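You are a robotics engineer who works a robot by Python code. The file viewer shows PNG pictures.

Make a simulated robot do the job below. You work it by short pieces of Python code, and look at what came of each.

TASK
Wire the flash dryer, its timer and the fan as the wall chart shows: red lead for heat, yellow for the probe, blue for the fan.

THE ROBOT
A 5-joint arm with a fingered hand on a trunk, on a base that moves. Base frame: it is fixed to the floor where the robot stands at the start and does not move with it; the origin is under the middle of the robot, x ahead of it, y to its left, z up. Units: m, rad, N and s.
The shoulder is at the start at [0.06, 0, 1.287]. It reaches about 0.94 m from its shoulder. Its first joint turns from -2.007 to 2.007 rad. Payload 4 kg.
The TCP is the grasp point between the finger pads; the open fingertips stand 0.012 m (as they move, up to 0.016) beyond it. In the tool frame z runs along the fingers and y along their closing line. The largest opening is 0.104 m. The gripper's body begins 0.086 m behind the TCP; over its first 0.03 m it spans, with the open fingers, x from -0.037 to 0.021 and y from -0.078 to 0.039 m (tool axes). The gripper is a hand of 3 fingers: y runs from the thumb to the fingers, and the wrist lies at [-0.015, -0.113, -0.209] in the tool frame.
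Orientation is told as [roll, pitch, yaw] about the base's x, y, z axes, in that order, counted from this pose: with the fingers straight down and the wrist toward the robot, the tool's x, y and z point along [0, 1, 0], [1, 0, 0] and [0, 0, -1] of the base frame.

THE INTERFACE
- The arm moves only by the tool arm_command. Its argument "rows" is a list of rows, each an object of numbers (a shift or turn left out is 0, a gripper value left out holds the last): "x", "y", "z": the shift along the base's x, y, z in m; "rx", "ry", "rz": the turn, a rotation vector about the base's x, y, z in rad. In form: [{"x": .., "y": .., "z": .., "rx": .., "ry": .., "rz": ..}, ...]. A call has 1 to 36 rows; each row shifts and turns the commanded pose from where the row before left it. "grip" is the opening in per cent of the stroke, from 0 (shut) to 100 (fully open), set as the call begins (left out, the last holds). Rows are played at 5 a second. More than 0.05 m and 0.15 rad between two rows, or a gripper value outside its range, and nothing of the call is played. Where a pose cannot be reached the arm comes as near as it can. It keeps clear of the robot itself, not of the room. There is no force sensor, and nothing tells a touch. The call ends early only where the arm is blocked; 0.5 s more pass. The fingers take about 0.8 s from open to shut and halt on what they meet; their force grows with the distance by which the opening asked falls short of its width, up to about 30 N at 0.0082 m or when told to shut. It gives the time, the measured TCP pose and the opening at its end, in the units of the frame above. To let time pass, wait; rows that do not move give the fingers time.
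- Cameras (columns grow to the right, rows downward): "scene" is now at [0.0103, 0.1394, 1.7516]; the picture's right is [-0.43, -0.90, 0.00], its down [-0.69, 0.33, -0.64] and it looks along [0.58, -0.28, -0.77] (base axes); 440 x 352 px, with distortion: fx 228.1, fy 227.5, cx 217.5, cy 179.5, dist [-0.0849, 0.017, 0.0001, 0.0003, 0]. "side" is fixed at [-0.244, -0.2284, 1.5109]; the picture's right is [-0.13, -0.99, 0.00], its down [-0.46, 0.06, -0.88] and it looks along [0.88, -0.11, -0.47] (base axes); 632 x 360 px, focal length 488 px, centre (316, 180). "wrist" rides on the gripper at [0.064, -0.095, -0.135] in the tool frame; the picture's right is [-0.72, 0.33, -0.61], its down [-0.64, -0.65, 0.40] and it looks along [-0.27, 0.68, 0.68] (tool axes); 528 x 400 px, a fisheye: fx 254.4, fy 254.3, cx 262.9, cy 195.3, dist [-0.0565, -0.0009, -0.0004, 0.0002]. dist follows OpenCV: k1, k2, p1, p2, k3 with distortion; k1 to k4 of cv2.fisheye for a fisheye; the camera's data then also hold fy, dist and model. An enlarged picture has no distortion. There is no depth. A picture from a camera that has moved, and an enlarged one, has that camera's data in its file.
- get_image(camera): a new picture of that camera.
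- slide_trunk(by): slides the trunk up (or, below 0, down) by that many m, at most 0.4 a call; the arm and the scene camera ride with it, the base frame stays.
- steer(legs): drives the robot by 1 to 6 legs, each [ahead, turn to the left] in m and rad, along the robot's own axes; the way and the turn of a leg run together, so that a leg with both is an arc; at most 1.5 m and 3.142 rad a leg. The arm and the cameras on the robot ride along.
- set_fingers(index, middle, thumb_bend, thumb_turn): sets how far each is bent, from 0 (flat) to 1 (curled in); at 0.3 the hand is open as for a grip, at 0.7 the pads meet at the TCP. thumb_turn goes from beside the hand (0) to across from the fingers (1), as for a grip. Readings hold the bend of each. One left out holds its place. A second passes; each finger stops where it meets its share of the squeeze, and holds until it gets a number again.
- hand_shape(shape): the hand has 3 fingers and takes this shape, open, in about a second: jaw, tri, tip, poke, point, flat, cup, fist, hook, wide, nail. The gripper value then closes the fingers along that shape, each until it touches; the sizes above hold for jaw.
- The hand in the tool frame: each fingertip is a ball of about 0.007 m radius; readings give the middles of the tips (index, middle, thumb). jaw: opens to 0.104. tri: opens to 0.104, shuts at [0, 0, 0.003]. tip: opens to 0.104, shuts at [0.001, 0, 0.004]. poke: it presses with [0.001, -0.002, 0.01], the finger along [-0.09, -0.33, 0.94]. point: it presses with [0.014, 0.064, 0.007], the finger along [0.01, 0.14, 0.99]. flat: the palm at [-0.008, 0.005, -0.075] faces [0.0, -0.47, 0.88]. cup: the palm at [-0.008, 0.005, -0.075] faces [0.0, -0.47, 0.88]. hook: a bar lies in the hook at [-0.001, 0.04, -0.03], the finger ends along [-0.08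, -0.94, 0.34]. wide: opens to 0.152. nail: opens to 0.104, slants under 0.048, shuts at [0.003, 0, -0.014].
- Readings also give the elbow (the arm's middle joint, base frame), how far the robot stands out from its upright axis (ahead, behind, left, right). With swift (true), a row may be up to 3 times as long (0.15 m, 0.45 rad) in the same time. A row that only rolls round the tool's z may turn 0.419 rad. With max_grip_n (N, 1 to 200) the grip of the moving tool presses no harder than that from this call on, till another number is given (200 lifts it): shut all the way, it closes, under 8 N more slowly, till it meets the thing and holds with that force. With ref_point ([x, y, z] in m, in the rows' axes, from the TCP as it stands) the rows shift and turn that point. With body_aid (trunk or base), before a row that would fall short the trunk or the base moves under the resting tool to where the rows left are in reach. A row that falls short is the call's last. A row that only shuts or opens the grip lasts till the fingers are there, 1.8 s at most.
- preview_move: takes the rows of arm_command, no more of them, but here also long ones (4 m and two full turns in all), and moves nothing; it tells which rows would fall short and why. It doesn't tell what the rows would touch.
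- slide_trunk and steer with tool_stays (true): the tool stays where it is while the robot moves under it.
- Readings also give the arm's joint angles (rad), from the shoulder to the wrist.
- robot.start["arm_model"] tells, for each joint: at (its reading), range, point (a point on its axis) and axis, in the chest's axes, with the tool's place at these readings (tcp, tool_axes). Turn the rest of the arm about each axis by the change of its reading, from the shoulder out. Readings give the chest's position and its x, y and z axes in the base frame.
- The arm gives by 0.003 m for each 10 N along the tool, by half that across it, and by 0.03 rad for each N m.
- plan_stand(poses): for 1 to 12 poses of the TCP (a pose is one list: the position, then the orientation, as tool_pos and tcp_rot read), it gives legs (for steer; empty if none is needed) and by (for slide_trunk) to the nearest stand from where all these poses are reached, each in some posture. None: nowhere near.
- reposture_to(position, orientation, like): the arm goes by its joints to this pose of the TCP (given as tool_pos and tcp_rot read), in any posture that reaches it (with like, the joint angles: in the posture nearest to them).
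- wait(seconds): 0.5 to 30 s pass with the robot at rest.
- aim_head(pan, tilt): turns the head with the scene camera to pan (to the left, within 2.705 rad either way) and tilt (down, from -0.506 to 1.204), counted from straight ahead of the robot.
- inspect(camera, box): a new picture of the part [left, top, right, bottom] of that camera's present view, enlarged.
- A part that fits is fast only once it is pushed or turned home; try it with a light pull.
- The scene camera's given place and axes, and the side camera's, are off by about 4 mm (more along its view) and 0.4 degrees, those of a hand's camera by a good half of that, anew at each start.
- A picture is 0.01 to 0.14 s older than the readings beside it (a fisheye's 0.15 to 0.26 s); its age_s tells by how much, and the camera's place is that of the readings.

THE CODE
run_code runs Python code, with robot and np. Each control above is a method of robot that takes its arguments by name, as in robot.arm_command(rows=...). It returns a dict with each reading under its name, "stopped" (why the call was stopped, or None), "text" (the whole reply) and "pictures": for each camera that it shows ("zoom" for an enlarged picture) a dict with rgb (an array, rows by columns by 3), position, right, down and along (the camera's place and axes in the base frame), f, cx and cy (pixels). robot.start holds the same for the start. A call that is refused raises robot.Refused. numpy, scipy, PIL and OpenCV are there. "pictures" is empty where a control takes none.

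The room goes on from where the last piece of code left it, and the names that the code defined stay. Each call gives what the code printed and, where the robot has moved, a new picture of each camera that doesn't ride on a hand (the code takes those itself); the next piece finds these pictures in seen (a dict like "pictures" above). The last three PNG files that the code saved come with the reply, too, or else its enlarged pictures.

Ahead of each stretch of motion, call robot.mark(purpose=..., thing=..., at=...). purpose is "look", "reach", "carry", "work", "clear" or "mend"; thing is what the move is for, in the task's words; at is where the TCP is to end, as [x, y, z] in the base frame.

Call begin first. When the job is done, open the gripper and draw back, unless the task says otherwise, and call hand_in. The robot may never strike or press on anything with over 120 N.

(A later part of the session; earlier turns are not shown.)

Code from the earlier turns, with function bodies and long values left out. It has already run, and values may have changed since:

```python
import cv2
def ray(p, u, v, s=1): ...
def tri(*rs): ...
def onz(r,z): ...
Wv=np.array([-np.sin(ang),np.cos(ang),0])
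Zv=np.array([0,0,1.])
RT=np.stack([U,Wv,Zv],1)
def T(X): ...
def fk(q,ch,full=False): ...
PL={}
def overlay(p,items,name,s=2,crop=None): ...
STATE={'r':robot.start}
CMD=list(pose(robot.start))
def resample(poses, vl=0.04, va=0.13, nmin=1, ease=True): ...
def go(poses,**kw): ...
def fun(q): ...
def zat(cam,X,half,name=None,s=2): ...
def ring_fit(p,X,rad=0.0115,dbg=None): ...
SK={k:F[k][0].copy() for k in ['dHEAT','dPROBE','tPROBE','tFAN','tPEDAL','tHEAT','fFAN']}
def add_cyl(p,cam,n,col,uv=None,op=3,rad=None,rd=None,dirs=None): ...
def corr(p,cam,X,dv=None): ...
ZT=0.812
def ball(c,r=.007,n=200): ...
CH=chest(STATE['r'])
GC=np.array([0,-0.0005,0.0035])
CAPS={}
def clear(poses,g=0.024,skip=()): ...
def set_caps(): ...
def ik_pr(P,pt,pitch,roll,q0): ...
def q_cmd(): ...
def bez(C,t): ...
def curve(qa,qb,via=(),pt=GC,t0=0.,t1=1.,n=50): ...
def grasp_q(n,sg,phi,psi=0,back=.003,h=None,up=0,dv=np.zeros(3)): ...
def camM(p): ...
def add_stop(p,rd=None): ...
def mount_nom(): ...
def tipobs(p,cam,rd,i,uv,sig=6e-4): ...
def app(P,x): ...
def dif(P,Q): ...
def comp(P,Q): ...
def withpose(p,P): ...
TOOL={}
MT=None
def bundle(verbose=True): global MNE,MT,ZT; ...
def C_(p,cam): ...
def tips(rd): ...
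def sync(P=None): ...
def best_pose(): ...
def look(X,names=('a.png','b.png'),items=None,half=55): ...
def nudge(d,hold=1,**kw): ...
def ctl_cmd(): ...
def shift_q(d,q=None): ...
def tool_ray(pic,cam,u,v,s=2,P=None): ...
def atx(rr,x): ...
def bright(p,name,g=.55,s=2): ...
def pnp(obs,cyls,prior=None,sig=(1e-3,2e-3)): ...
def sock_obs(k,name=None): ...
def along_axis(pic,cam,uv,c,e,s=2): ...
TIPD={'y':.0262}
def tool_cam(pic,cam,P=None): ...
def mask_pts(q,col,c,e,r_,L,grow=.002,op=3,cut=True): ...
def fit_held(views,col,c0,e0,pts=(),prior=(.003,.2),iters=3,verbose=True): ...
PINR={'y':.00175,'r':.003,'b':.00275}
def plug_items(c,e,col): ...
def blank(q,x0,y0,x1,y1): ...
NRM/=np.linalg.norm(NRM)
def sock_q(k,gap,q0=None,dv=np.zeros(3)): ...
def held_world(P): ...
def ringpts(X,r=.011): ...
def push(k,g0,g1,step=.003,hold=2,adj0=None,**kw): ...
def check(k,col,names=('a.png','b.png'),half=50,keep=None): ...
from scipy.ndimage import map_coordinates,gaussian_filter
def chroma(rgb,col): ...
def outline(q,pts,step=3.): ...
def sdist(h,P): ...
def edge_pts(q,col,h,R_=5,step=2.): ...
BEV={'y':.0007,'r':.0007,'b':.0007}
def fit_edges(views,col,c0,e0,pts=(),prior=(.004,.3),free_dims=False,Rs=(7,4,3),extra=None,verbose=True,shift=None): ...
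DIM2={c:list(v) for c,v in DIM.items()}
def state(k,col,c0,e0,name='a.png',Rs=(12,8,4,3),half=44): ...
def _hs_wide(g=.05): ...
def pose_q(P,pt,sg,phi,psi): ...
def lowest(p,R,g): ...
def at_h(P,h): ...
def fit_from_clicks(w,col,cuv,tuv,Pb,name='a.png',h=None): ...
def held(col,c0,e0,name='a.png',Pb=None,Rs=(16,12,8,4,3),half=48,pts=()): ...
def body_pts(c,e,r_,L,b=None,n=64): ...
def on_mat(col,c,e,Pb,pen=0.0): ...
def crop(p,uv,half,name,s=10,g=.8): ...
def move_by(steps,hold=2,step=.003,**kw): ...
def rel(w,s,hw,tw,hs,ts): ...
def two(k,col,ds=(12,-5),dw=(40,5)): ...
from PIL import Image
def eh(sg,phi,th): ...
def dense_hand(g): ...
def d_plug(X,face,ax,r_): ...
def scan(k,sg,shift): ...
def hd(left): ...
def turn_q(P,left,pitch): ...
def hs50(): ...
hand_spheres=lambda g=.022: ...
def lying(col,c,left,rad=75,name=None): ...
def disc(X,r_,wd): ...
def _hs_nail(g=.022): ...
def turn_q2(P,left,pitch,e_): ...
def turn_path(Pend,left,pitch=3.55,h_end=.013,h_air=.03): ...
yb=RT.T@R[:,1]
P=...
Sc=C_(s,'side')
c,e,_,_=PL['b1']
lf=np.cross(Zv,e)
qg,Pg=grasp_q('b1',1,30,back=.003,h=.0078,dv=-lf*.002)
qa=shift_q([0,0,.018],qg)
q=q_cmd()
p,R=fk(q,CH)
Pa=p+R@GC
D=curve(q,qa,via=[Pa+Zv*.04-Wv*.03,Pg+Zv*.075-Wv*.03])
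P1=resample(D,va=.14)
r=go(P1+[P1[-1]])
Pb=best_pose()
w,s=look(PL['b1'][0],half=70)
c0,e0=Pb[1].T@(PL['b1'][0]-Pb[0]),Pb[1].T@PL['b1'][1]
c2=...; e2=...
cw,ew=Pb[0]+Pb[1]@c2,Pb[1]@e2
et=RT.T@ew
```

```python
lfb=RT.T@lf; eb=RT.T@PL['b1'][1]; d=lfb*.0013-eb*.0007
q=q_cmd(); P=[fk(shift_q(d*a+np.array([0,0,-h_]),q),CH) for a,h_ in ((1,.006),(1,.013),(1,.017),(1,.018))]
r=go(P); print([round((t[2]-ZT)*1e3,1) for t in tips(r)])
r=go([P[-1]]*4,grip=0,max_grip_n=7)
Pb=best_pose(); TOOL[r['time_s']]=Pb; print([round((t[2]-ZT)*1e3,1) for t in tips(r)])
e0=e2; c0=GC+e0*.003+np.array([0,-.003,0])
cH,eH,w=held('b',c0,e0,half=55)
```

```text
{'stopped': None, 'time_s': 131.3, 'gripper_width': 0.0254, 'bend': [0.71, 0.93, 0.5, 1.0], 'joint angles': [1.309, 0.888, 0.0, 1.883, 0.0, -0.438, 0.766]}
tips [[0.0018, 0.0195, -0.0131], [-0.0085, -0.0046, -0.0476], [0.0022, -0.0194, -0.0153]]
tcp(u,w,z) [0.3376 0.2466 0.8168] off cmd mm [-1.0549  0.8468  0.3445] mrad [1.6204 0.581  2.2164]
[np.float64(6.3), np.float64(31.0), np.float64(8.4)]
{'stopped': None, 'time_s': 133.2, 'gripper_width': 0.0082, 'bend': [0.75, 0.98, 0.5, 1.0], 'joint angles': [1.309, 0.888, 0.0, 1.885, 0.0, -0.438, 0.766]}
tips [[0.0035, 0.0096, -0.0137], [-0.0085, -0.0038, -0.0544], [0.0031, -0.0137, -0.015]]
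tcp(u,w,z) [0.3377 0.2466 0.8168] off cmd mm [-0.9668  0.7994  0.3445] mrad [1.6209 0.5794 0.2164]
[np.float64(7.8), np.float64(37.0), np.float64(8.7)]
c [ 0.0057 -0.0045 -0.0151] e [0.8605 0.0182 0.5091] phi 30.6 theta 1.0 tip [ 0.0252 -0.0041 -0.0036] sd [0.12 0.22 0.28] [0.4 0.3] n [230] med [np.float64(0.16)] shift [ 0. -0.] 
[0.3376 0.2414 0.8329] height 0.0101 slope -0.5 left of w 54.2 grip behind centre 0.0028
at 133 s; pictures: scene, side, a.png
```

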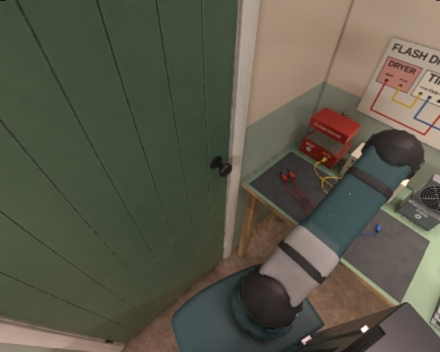

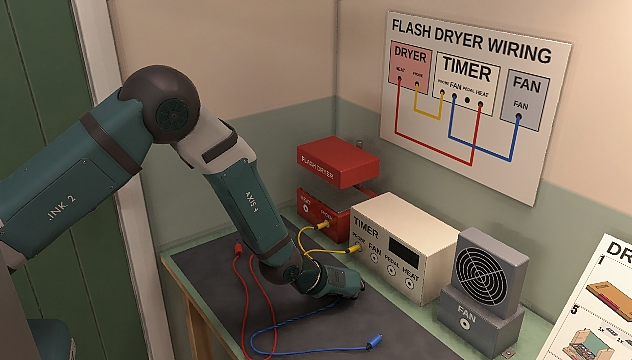

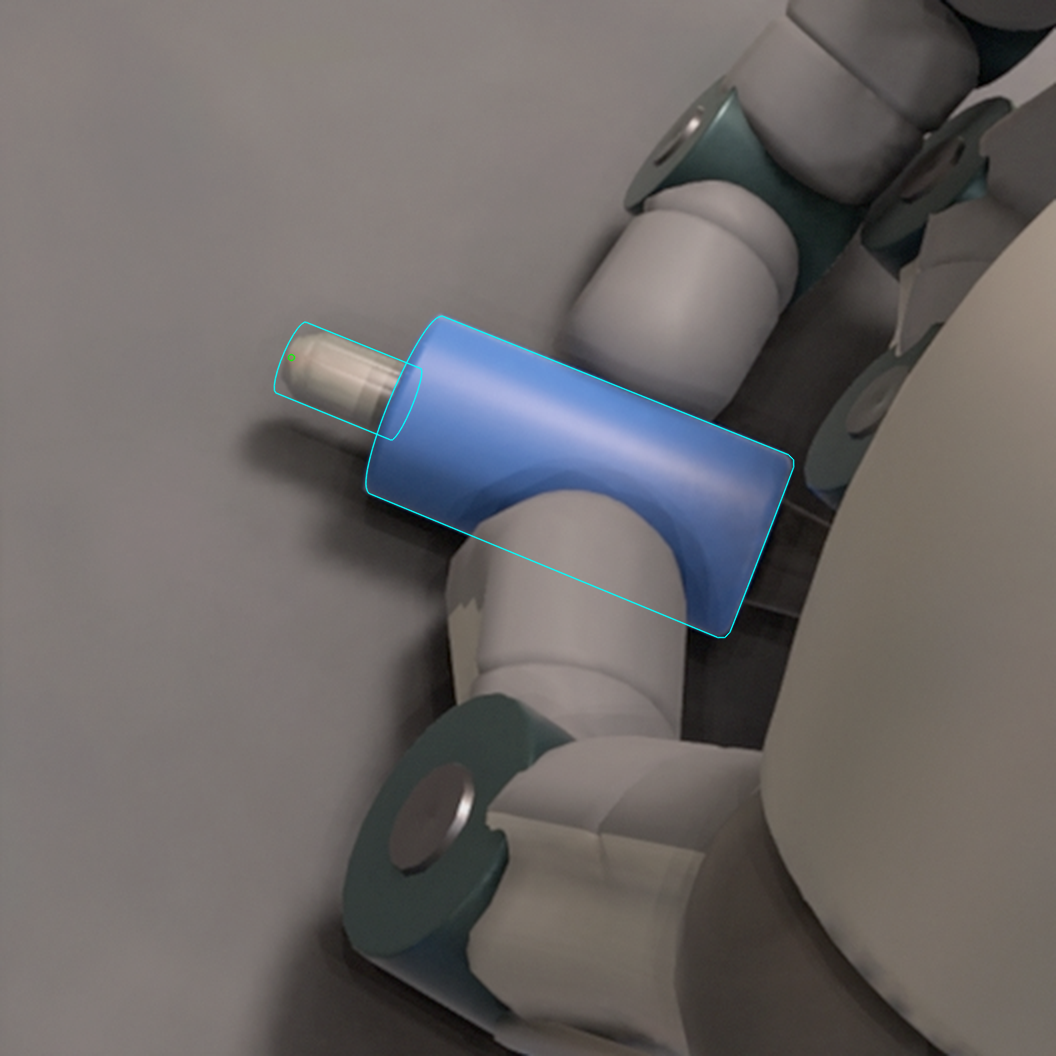

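```python
cH=on_mat('b',cH,eH,Pb,pen=.001); tipH=cH+eH*TIPD['b']; print(cH)
def carry(k,gap=.008,lift=.016,vias=None,dv=np.zeros(3),q0=None):
    q=q_cmd(); q1=shift_q([0,0,lift],q); qs_=sock_q(k,gap+.010,q0 if q0 is not None else np.array([q[0],1.05,1.25,.35,1.9]),dv); qe=sock_q(k,gap,qs_,dv)
    p,R=fk(q1,CH); Pa=p+R@GC; p,R=fk(qs_,CH); Pe=p+R@GC
    D=curve(q1,qs_,via=vias(Pa,Pe) if vias else [Pa+Zv*.025,Pe-NRM*.03+Zv*.008])
    P=[fk(shift_q([0,0,.008],q),CH),fk(q1,CH)]+resample(D)+[fk(sock_q(k,gap+.004,qs_,dv),CH),fk(qe,CH)]
    print(len(P),qe.round(2)); return P
P3=carry('tFAN'); clear(P3[2:],.012,skip=('b1',)); clear([fk(sock_q('tFAN',-.009,np.array([1.2,1.05,1.25,.35,1.9])),CH)],.012,skip=('b1',))
robot.mark(purpose='carry',thing='blue lead to timer FAN',at=list(map(float,P3[-1][0])))
r=go([fk(q_cmd(),CH)]*3+P3+[P3[-1]]*2,grip=0,max_grip_n=30)
w,s=two('tFAN','b',ds=(15,-8))
```

```text
[ 0.0047 -0.0029 -0.013 ]
15 [1.27 0.95 1.46 0.3  1.91]
clearance mm (row, part): {'timer': (np.float64(25.1), 12, 0), 'mat': (np.float64(11.3), 10, 4), 'y1': (np.float64(24.0), 12, 13)}
clearance mm (row, part): {'timer': (np.float64(8.1), 0, 0), 'mat': (np.float64(11.4), 0, 4), 'y1': (np.float64(24.0), 0, 13)}
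{'stopped': None, 'time_s': 137.3, 'gripper_width': 0.0053, 'bend': [0.75, 1.0, 0.5, 1.0], 'joint angles': [1.269, 0.956, 0.0, 1.447, 0.0, 0.307, 1.915]}
tips [[0.0033, 0.0089, -0.0129], [-0.0079, -0.003, -0.0581], [0.0014, -0.0131, -0.0149]]
tcp(u,w,z) [0.3198 0.3239 0.8482] off cmd mm [-0.7963  2.1805 -0.0802] mrad [ 0.6     1.879  -2.2328]
tip - socket mm [-0.682  -6.0664 -0.542 ] dir [-0.0029  1.      0.0006]
hole side [364.2944 172.2436] wrist [156.3523 178.4618]
a.png origin 304 135 scale 12
b.png origin 116 103 scale 6
at 137 s; pictures: scene, side, a.png, b.png
```

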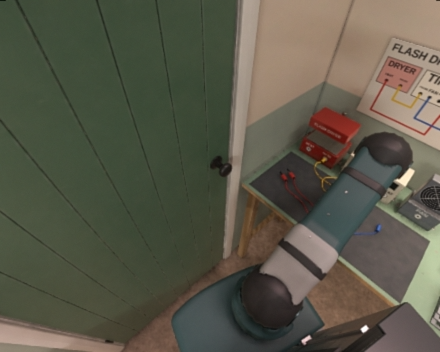

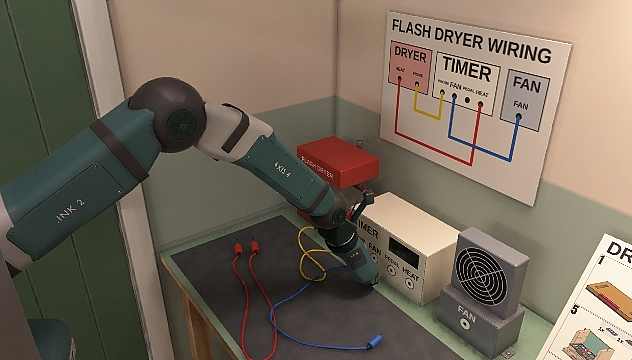

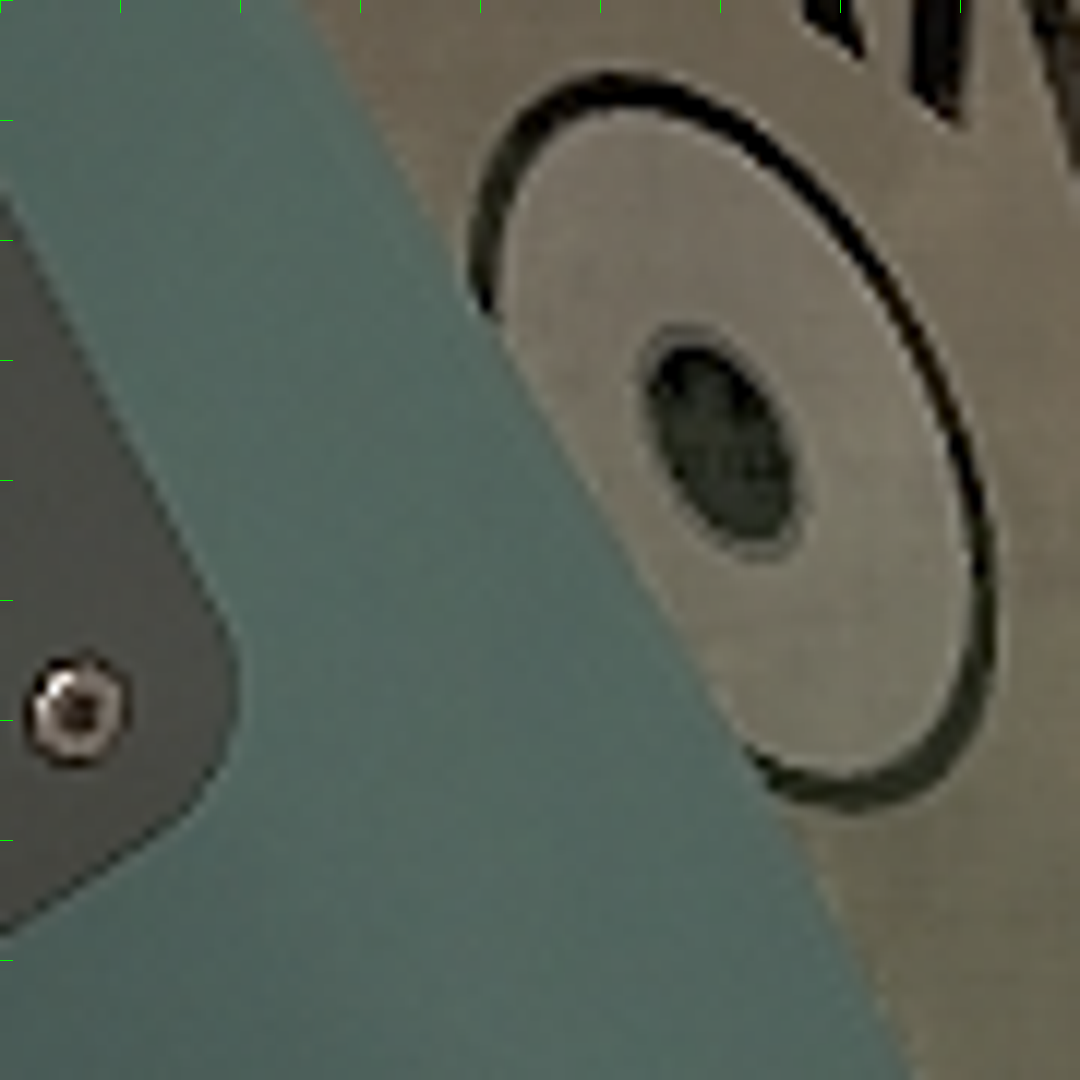

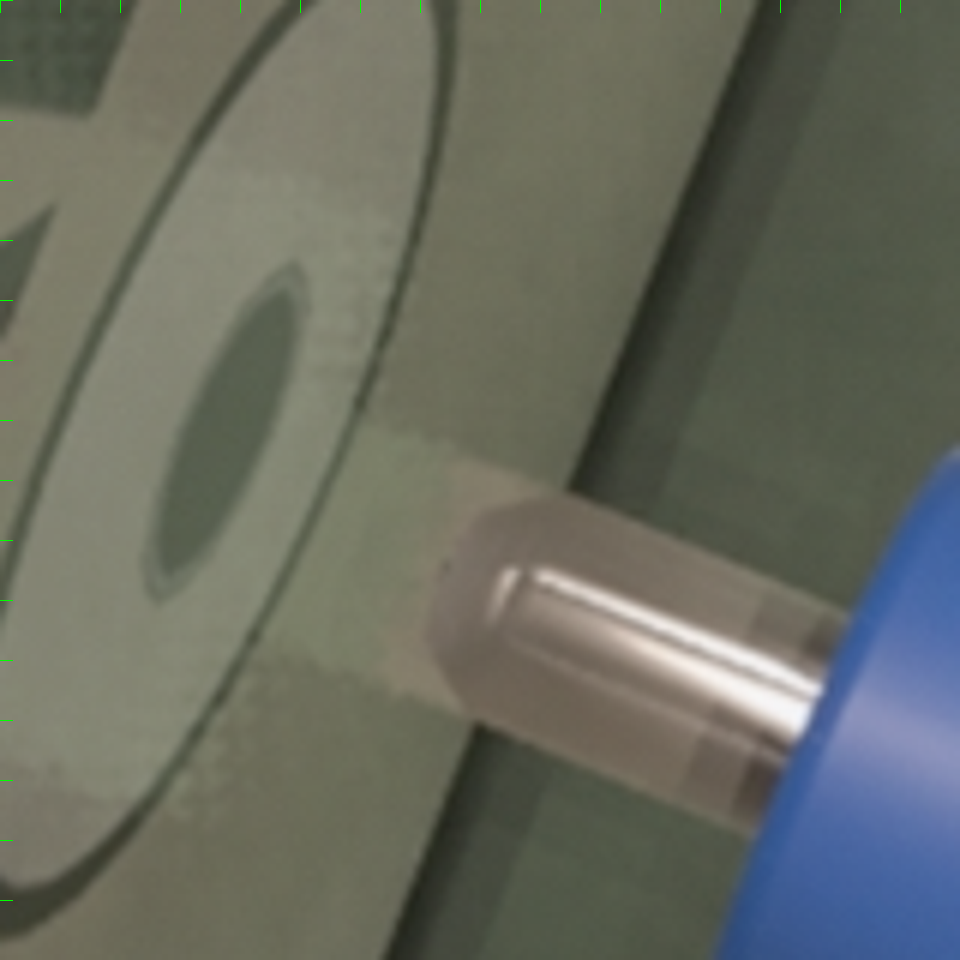

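```python
print(DIM2,BEV,PINR)
Pb=TOOL[STATE['r']['time_s']]
c2,e2=state('tFAN','b',cH,eH,half=55)
v=c2-MT[0]; v/=np.linalg.norm(v); mid=np.mean(np.array(STATE['r']['fingertips'])[[0,2]],0)
for k_ in (0,.001,.002,.003,.004):
    c3=c2+v*k_; d=mid-c3; d-=e2*(d@e2); print(k_,'axis to tips mid',(d*1e3).round(1),'tip-sock',(RT.T@(Pb[0]+Pb[1]@(c3+e2*TIPD['b'])-SK['tFAN'])*1e3).round(1))
z=zat('scene',SK['tFAN']-NRM*.02,36,'b.png')
```

```text
{'y': [np.float64(0.005925841105642118), np.float64(0.02753884057214724)], 'r': [np.float64(0.008005855765845168), np.float64(0.02772432750251866)], 'b': [np.float64(0.006794817899236257), np.float64(0.02732443234486037)]} {'y': np.float64(0.0006492301842549353), 'r': 0.0007, 'b': 0.0007} {'y': 0.00175, 'r': 0.003, 'b': 0.00275}
c [ 0.0042 -0.0034 -0.0131] e [0.8463 0.0597 0.5294] phi 32.0 theta 3.4 tip [ 0.0234 -0.0021 -0.0011] sd [0.16 0.28 0.35] [0.6 0.4] n [222] med [np.float64(0.3)] shift [0. 0.] 
arm off [-0.8  2.  -0.5] dir [ 0.0176 -0.0011 -0.0454] face-sock [ -0.9 -15.6  -0.9] tip-sock [-0.8 -6.5 -1.3]
0 axis to tips mid [-0.3  1.4  0.3] tip-sock [-0.8 -6.5 -1.3]
0.001 axis to tips mid [ 0.2  0.9 -0.4] tip-sock [-0.9 -6.5 -2.3]
0.002 axis to tips mid [ 0.7  0.3 -1.1] tip-sock [-1.  -6.4 -3.3]
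0.003 axis to tips mid [ 1.1 -0.2 -1.8] tip-sock [-1.1 -6.3 -4.3]
0.004 axis to tips mid [ 1.6 -0.8 -2.4] tip-sock [-1.3 -6.2 -5.3]
at 137 s; pictures: a.png, b.png
```

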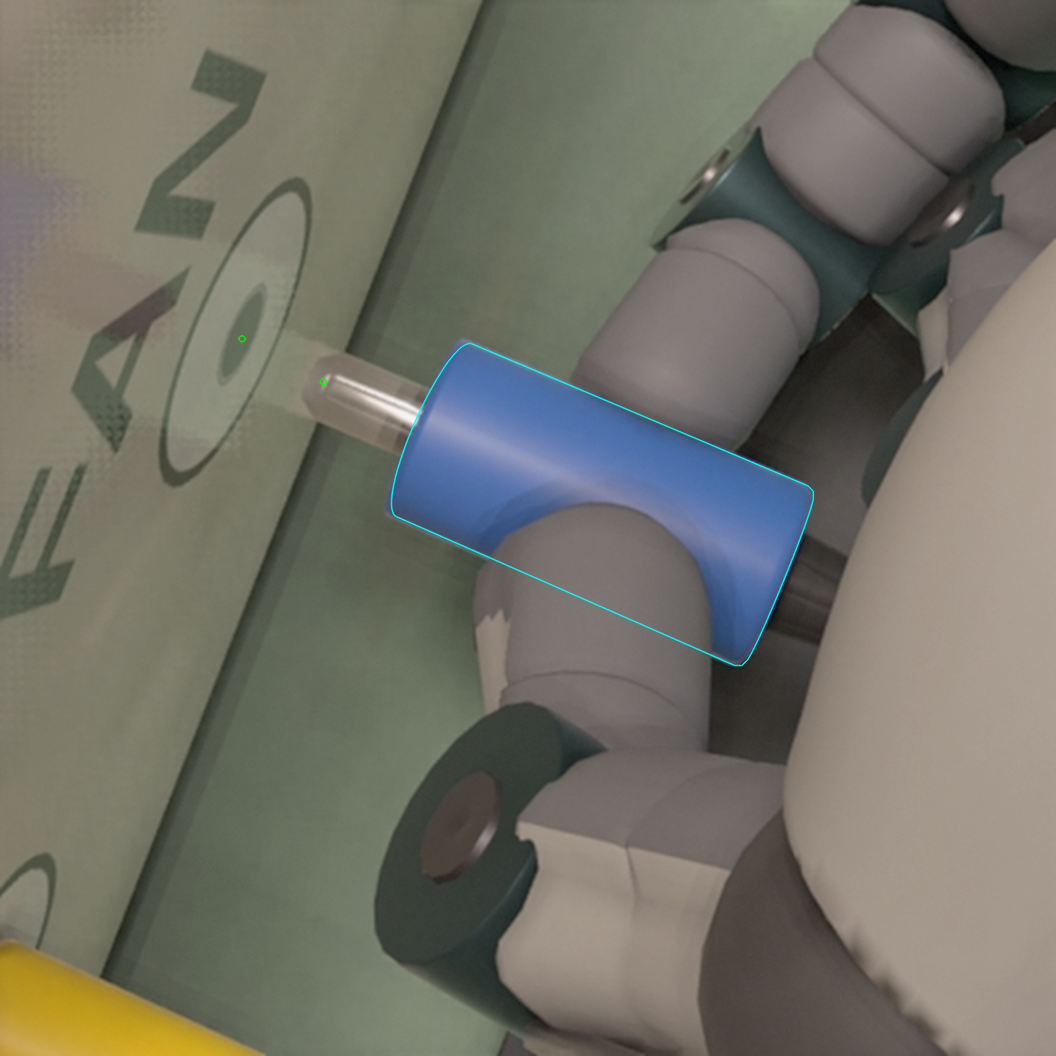

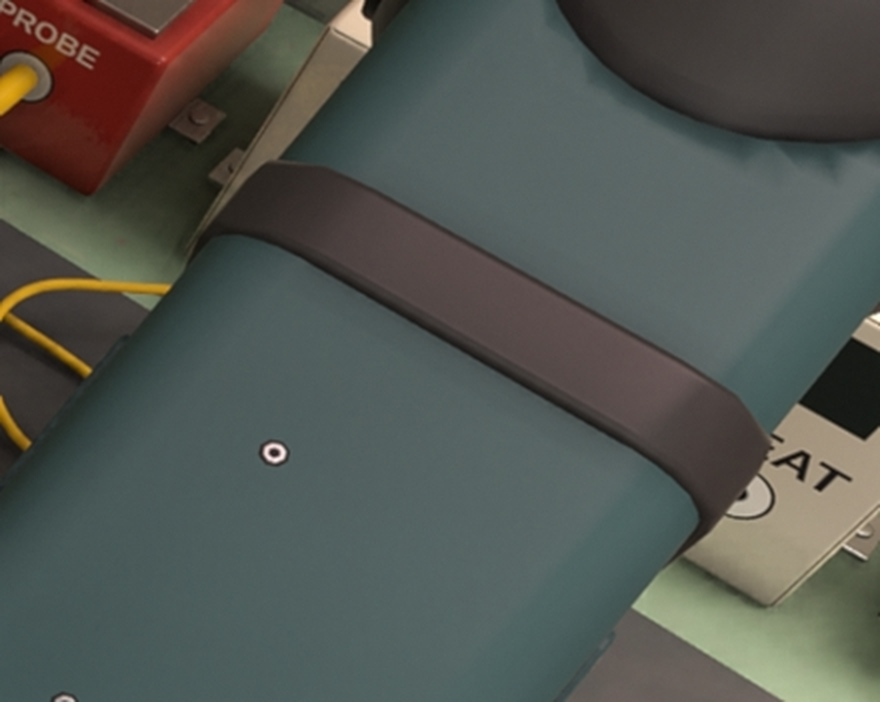

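```python
_edge_chroma=edge_pts
def edge_lum(q,col,h,R_=5,step=2.):
    if R_>4: return _edge_chroma(q,col,h,R_,step)
    ch=gaussian_filter(chroma(q['rgb'],col),.5); Y=gaussian_filter(cv2.cvtColor(q['rgb'],cv2.COLOR_RGB2GRAY).astype(float),.4); out=[]
    hh=np.vstack([h,h[:1]]); sl=np.r_[0,np.cumsum(np.linalg.norm(np.diff(hh,axis=0),axis=1))]
    f=lambda t: np.array([np.interp(t%sl[-1],sl,hh[:,0]),np.interp(t%sl[-1],sl,hh[:,1])]); ks=np.arange(-6,6.01,.25)
    for t in np.arange(0,sl[-1],step):
        p=f(t); d=f(t+1.5)-f(t-1.5); d/=np.linalg.norm(d); n=np.array([d[1],-d[0]]); S=p+np.outer(ks,n)
        if S.min()<1 or S[:,0].max()>ch.shape[1]-2 or S[:,1].max()>ch.shape[0]-2: continue
        v=map_coordinates(ch,[S[:,1]-.5,S[:,0]-.5],order=1)
        if v[:8].mean()-v[-8:].mean()<18: continue
        y=map_coordinates(Y,[S[:,1]-.5,S[:,0]-.5],order=3); g=np.gradient(y); m=np.abs(ks)<=R_-.5; i=np.argmax(np.abs(g)*m)
        if abs(y[i+6]-y[i-6])<12: continue
        ww=np.maximum(g[i-5:i+6]*np.sign(g[i])-.3*abs(g[i]),0); out.append(p+n*(ks[i-5:i+6]@ww/ww.sum()))
    return np.array(out)
w=zat('wrist',Pb[0]+Pb[1]@(c2+e2*.006),44); q=tool_cam(w,'wrist')
for nm,fn in (('chroma',_edge_chroma),('lum',edge_lum)):
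    edge_pts=fn; c3,e3=fit_edges([q],'b',c2,e2,Rs=(4,3,3)); print(nm,'dir',(RT.T@(Pb[1]@e3-NRM)).round(3),'tip-sock',(RT.T@(Pb[0]+Pb[1]@(c3+e3*TIPD['b'])-SK['tFAN'])*1e3).round(1))
E=edge_lum(q,'b',outline(q,body_pts(c3,e3,*DIM2['b'])),3)
im=Image.fromarray(w['rgb']).resize((1056,1056),Image.LANCZOS); from PIL import ImageDraw; dr=ImageDraw.Draw(im)
for x,y in E[::3]: dr.ellipse([2*x-1,2*y-1,2*x+1,2*y+1],fill=(255,255,0))
im.save('a.png')
pw,_,uv=sock_obs('tFAN'); s=zat('side',SK['tFAN'],53); uvs,rr,res,Xs=ring_fit(C_(s,'side'),SK['tFAN']); print('side ring',rr,res,RT.T@(Xs-SK['tFAN'])*1e3)
Xh,err=tri(ray(C_(pw,'wrist'),*uv),ray(C_(s,'side'),*uvs)); print('hole by two cameras - SK',(RT.T@(Xh-SK['tFAN'])*1e3).round(2),err)
Pp=pnp([(pw,SK['tFAN'],uv)],[],Pb); print('pnp shift',(RT.T@(Pp[0]-Pb[0])*1e3).round(2),'tip-sock',(RT.T@(Pp[0]+Pp[1]@(c3+e3*TIPD['b'])-SK['tFAN'])*1e3).round(1))
```

```text
c [ 0.0044 -0.0037 -0.0135] e [0.8529 0.0519 0.5196] phi 31.3 theta 3.0 tip [ 0.0238 -0.0026 -0.0018] sd [0.13 0.22 0.28] [0.4 0.3] n [281] med [np.float64(0.37)] shift [ 0. -0.] 
chroma dir [ 0.02  -0.001 -0.031] tip-sock [-0.7 -6.6 -0.5]
c [ 0.0048 -0.0044 -0.0145] e [0.8631 0.0405 0.5034] phi 30.2 theta 2.3 tip [ 0.0244 -0.0034 -0.003 ] sd [0.17 0.3  0.37] [0.5 0.4] n [207] med [np.float64(0.26)] shift [ 0. -0.] 
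lum dir [ 0.024 -0.    -0.009] tip-sock [-0.4 -6.7  1.2]
tFAN r 10.84 res 0.056 shift [ 0.6 -0.   1.6]
side ring 0.01098805531708011 0.04829739157106952 [-0.0599  0.      0.0059]
hole by two cameras - SK [0.22 0.15 0.15] [0.0003 0.0003]
pnp shift [-0.37 -0.4  -0.07] tip-sock [-0.8 -7.1  1.1]
at 137 s; pictures: a.png
```

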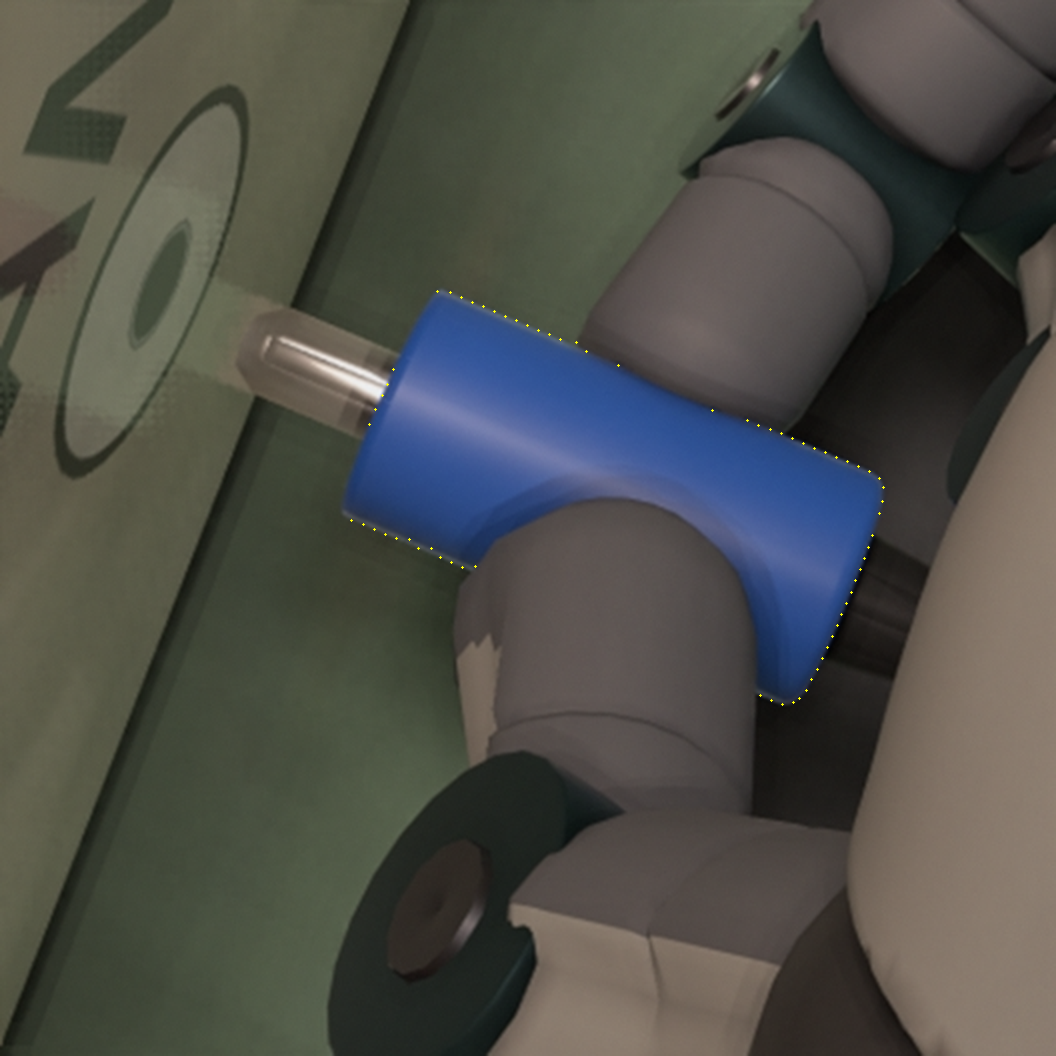

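```python
v=c3-MT[0]; v/=np.linalg.norm(v); cH,eH=c3+v*.0028,e3; tipH=cH+eH*TIPD['b']
def aim(Pp):
    """bench offset to add to the command so that the real tip lands where asked"""
    p,R=CMD; return RT.T@((p+R@tipH)-(Pp[0]+Pp[1]@tipH))
ADJ=aim(Pp); print('adj',ADJ*1e3,'tip-sock',RT.T@(Pp[0]+Pp[1]@tipH-SK['tFAN'])*1e3)
q=q_cmd(); P=[]
for g in (.004,.002,.0005,-.001,-.0025):
    q=sock_q('tFAN',g,q,ADJ); P.append(fk(q,CH))
robot.mark(purpose='work',thing='blue lead into timer FAN',at=list(map(float,fk(sock_q('tFAN',-.009,q,ADJ),CH)[0])))
r=go(P+[P[-1]]*2)
w,s=two('tFAN','b',ds=(15,-8))
c2,e2=state('tFAN','b',cH,eH,half=50)
```

```text
adj [ 1.1072 -1.5317  0.6115] tip-sock [-1.1331 -6.9125 -1.678 ]
{'stopped': None, 'time_s': 138.8, 'gripper_width': 0.0053, 'bend': [0.75, 1.0, 0.5, 1.0], 'joint angles': [1.274, 0.967, 0.0, 1.424, 0.0, 0.307, 1.89]}
tips [[0.0033, 0.0089, -0.0129], [-0.0079, -0.003, -0.0581], [0.0014, -0.0131, -0.0149]]
tcp(u,w,z) [0.3219 0.3291 0.8491] off cmd mm [-0.3285 -1.9936 -0.5922] mrad [ 3.2902  1.7494 -5.585 ]
tip - socket mm [ 0.6456 -0.9218 -0.4328] dir [-0.0003  1.      0.0033]
hole side [352.9242 175.1869] wrist [181.4925 203.9173]
a.png origin 292 138 scale 12
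b.png origin 141 128 scale 6
c [ 0.0051 -0.0047 -0.0147] e [ 0.889  -0.0229  0.4574] phi 27.2 theta -1.3 tip [ 0.0253 -0.0053 -0.0043] sd [0.11 0.16 0.19] [0.5 0.4] n [185] med [np.float64(0.24)] shift [ 0. -0.] 
arm off [-0.6 -1.8 -1.1] dir [-0.0081 -0.0037  0.0846] face-sock [  0.7 -10.1   4. ] tip-sock [ 0.6 -1.1  4.8]
at 139 s; pictures: scene, side, b.png, a.png
```

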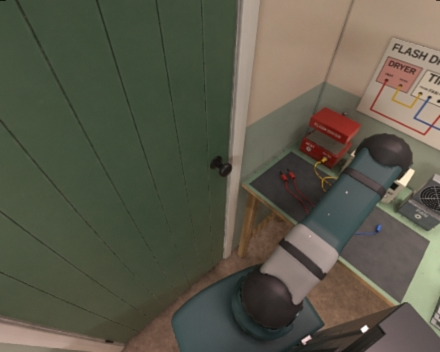

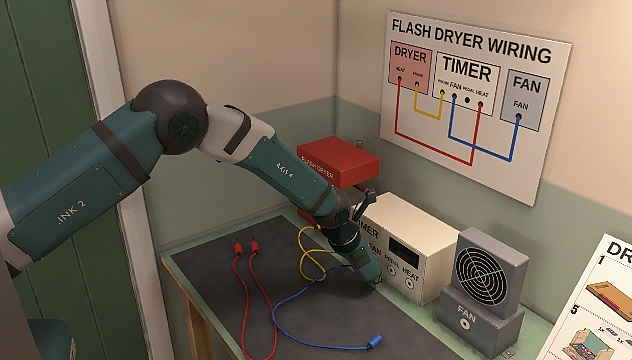

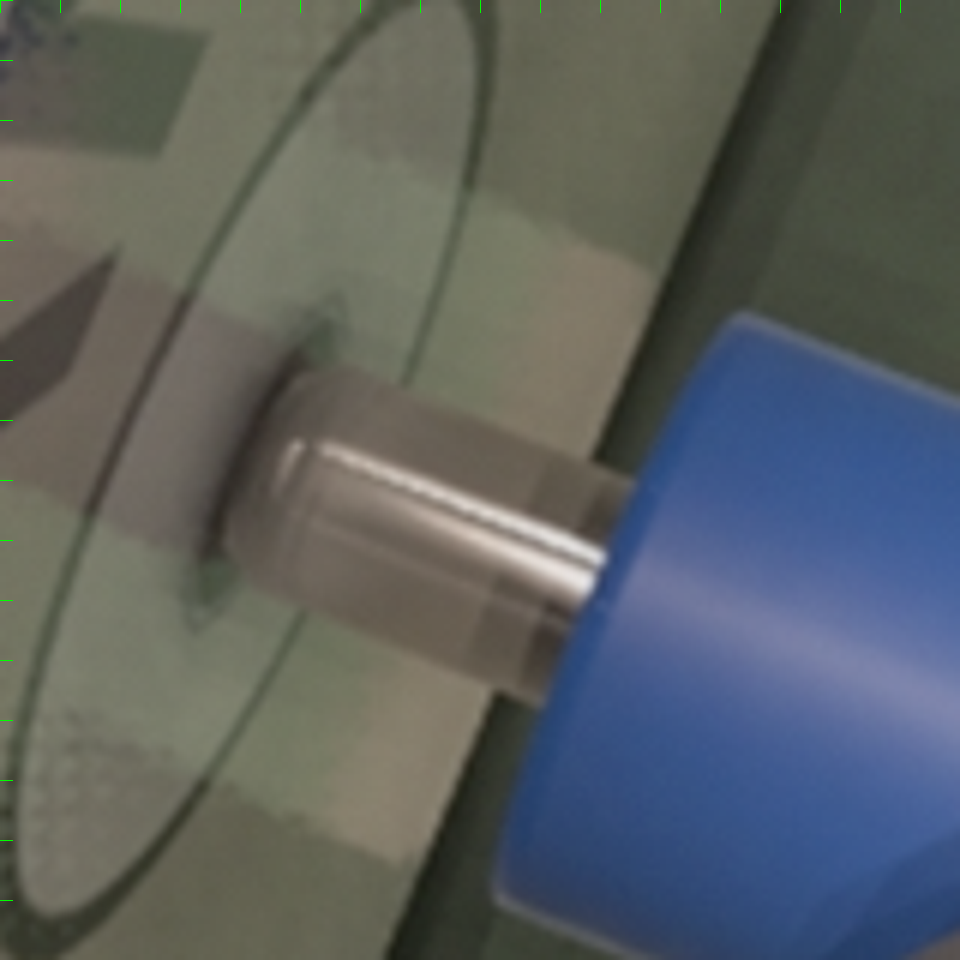

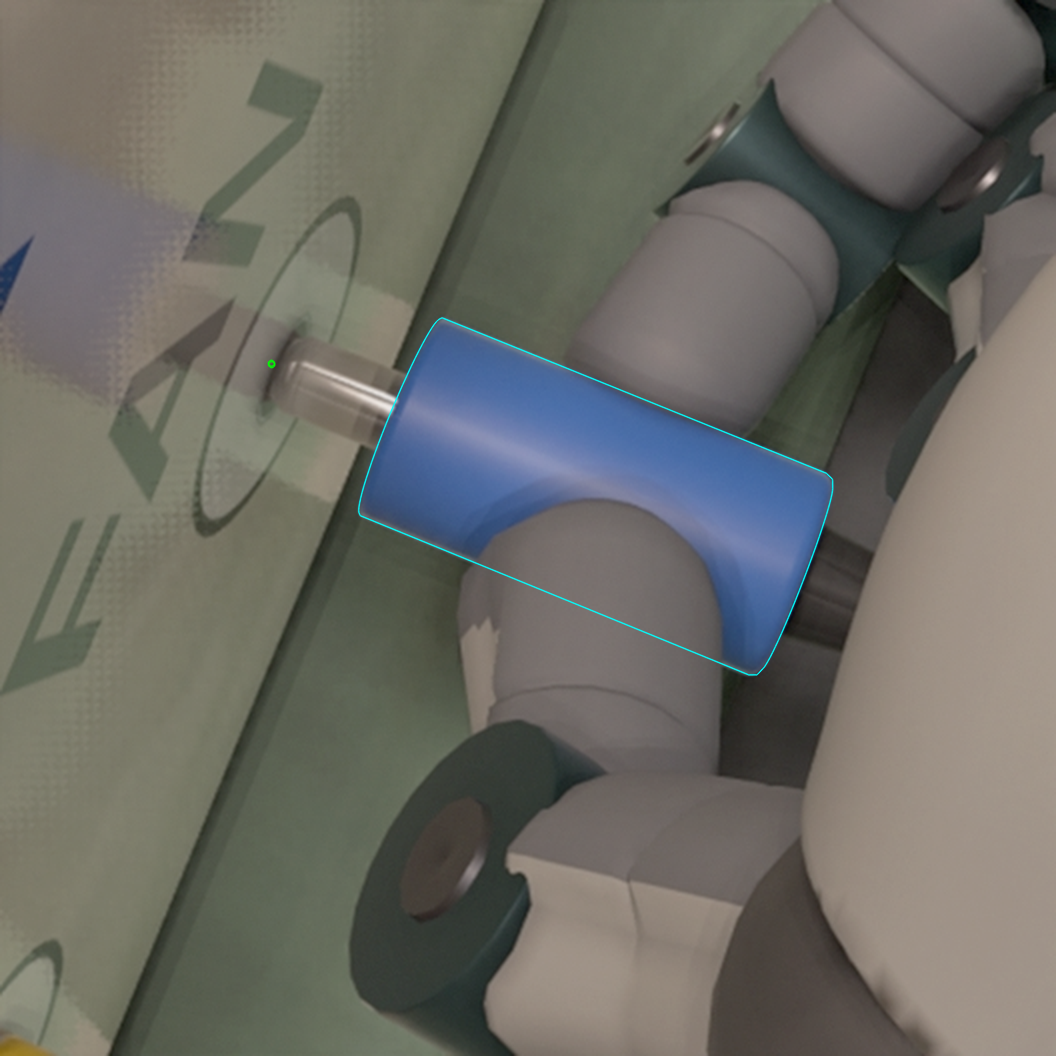

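```python
w,s=two('tFAN','b',ds=(15,-8),dw=(15,5))
Pb=TOOL[STATE['r']['time_s']]
for i in range(2):
    w=zat('wrist',Pb[0]+Pb[1]@(c2+e2*.006),44); q=tool_cam(w,'wrist')
    for nm,fn in (('chroma',_edge_chroma),('lum',edge_lum)):
        edge_pts=fn; c4,e4=fit_edges([q],'b',c2,e2,Rs=(4,3,3),verbose=False); print(nm,c4,e4,'dir',(RT.T@(Pb[1]@e4-NRM)).round(3),'tip-sock',(RT.T@(Pb[0]+Pb[1]@(c4+e4*TIPD['b'])-SK['tFAN'])*1e3).round(1))
pw,_,uv=sock_obs('tFAN'); Pp=pnp([(pw,SK['tFAN'],uv)],[],Pb); print('pnp off cmd',(RT.T@(Pp[0]-CMD[0])*1e3).round(2))
w=zat('wrist',Pb[0]+Pb[1]@(c2+e2*.006),44,'c.png')
```

```text
tip - socket mm [ 0.6456 -0.9218 -0.4328] dir [-0.0003  1.      0.0033]
hole side [352.9242 175.1869] wrist [181.4925 203.9173]
a.png origin 292 138 scale 12
b.png origin 116 128 scale 6
chroma [ 0.0049 -0.0044 -0.0143] [ 0.8883 -0.0212  0.4589] dir [-0.008 -0.003  0.082] tip-sock [ 0.5 -1.1  4.1]
lum [ 0.0055 -0.0052 -0.0152] [ 0.8901 -0.0241  0.455 ] dir [-0.007 -0.004  0.087] tip-sock [ 0.7 -1.1  5.6]
chroma [ 0.0049 -0.0044 -0.0143] [ 0.8884 -0.0216  0.4586] dir [-0.008 -0.004  0.083] tip-sock [ 0.5 -1.1  4.1]
lum [ 0.0051 -0.0047 -0.0147] [ 0.8893 -0.0242  0.4566] dir [-0.009 -0.004  0.086] tip-sock [ 0.6 -1.1  4.7]
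tFAN r 11.13 res 0.052 shift [-0.1 -0.  -2.4]
pnp off cmd [-0.7  -1.3  -0.95]
at 139 s; pictures: a.png, b.png, c.png
```

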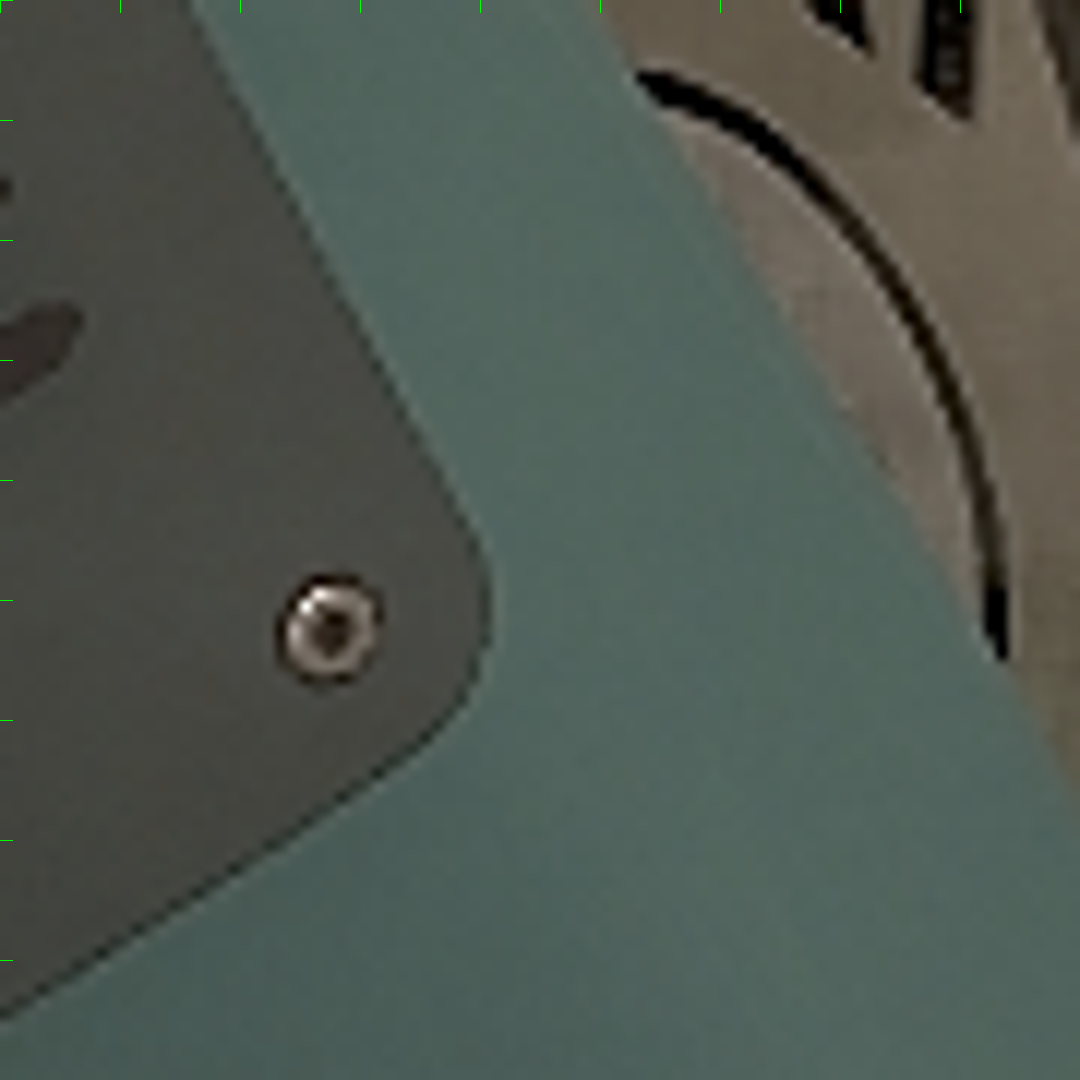

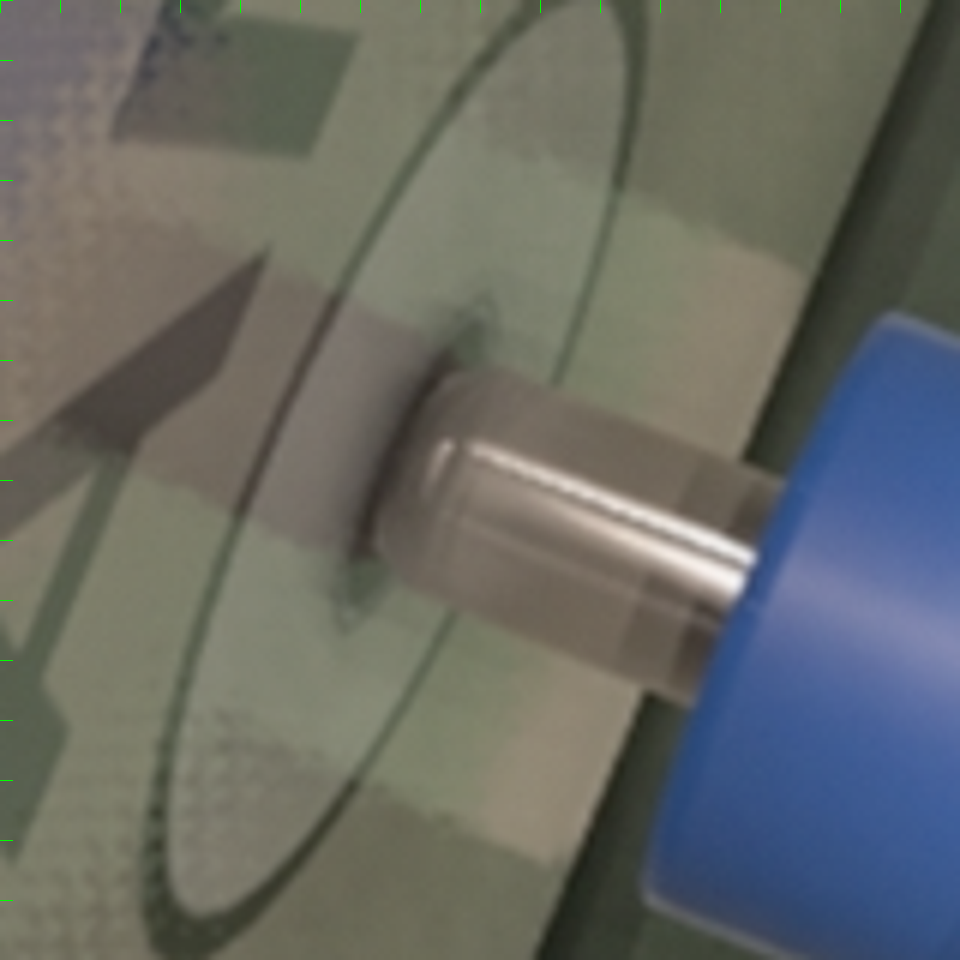

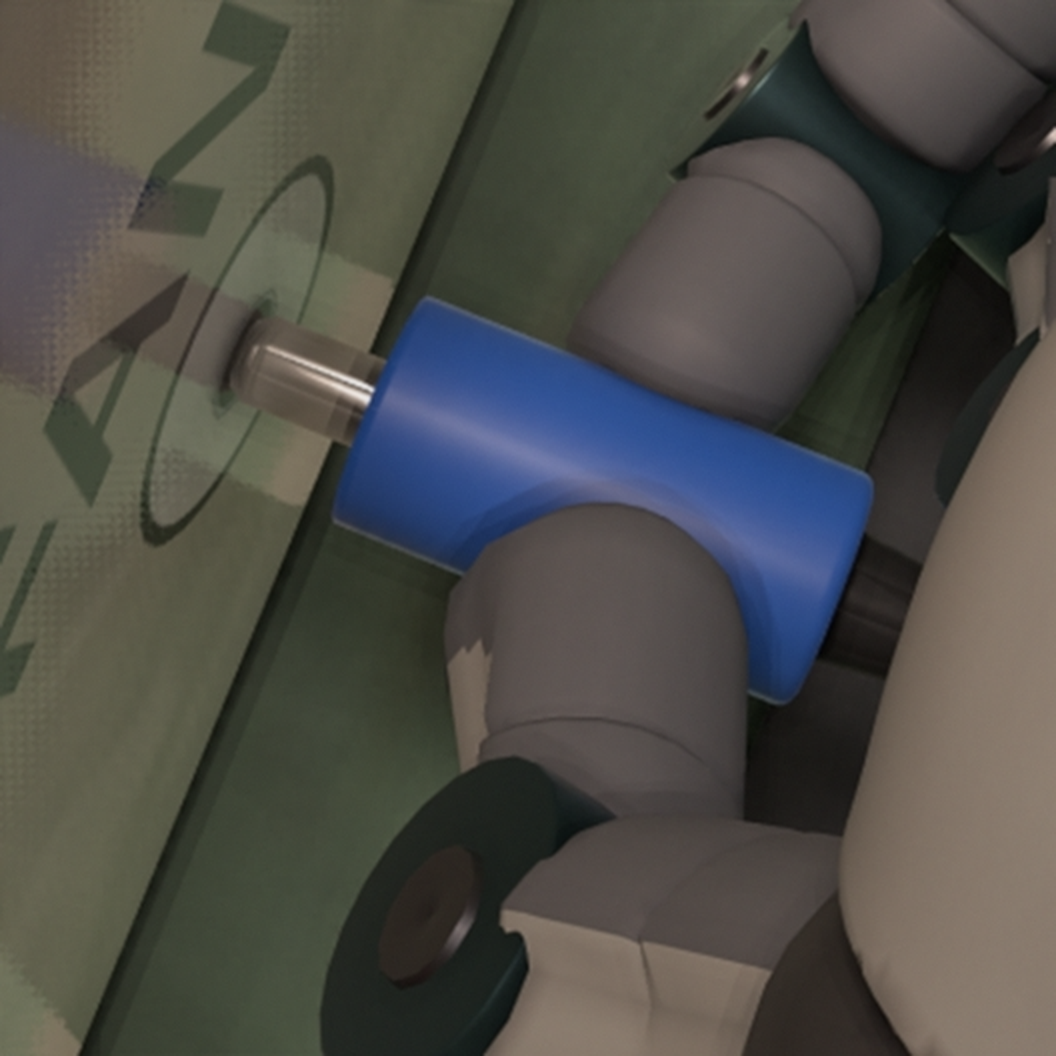

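```python
r=move_by([[0,.003,0]],hold=2,step=.0015)
w,s=two('tFAN','b',ds=(15,-8),dw=(15,5))
Pb=TOOL[STATE['r']['time_s']]
pw,_,uv=sock_obs('tFAN'); Pp=pnp([(pw,SK['tFAN'],uv)],[],Pb); print('pnp off cmd',(RT.T@(Pp[0]-CMD[0])*1e3).round(2))
w=zat('wrist',Pb[0]+Pb[1]@(c2+e2*.006),44,'a.png')
```

```text
{'stopped': None, 'time_s': 139.7, 'gripper_width': 0.0053, 'bend': [0.75, 1.0, 0.5, 1.0], 'joint angles': [1.274, 0.974, 0.0, 1.412, 0.0, 0.312, 1.89]}
tips [[0.0033, 0.0089, -0.0129], [-0.0079, -0.003, -0.0581], [0.0014, -0.0131, -0.0149]]
tcp(u,w,z) [0.3215 0.3316 0.8483] off cmd mm [-0.703  -2.5217 -1.3921] mrad [ 3.9867  2.8245 -4.2367]
tip - socket mm [ 1.033   1.4567 -0.5862] dir [-0.0018  1.      0.0036]
hole side [346.9242 175.1869] wrist [201.7703 208.279 ]
a.png origin 286 138 scale 12
b.png origin 136 133 scale 6
tFAN r 11.05 res 0.065 shift [ 0.3 -0.  -1.3]
pnp off cmd [-0.55 -2.19 -1.15]
at 140 s; pictures: scene, side, b.png, a.png
```

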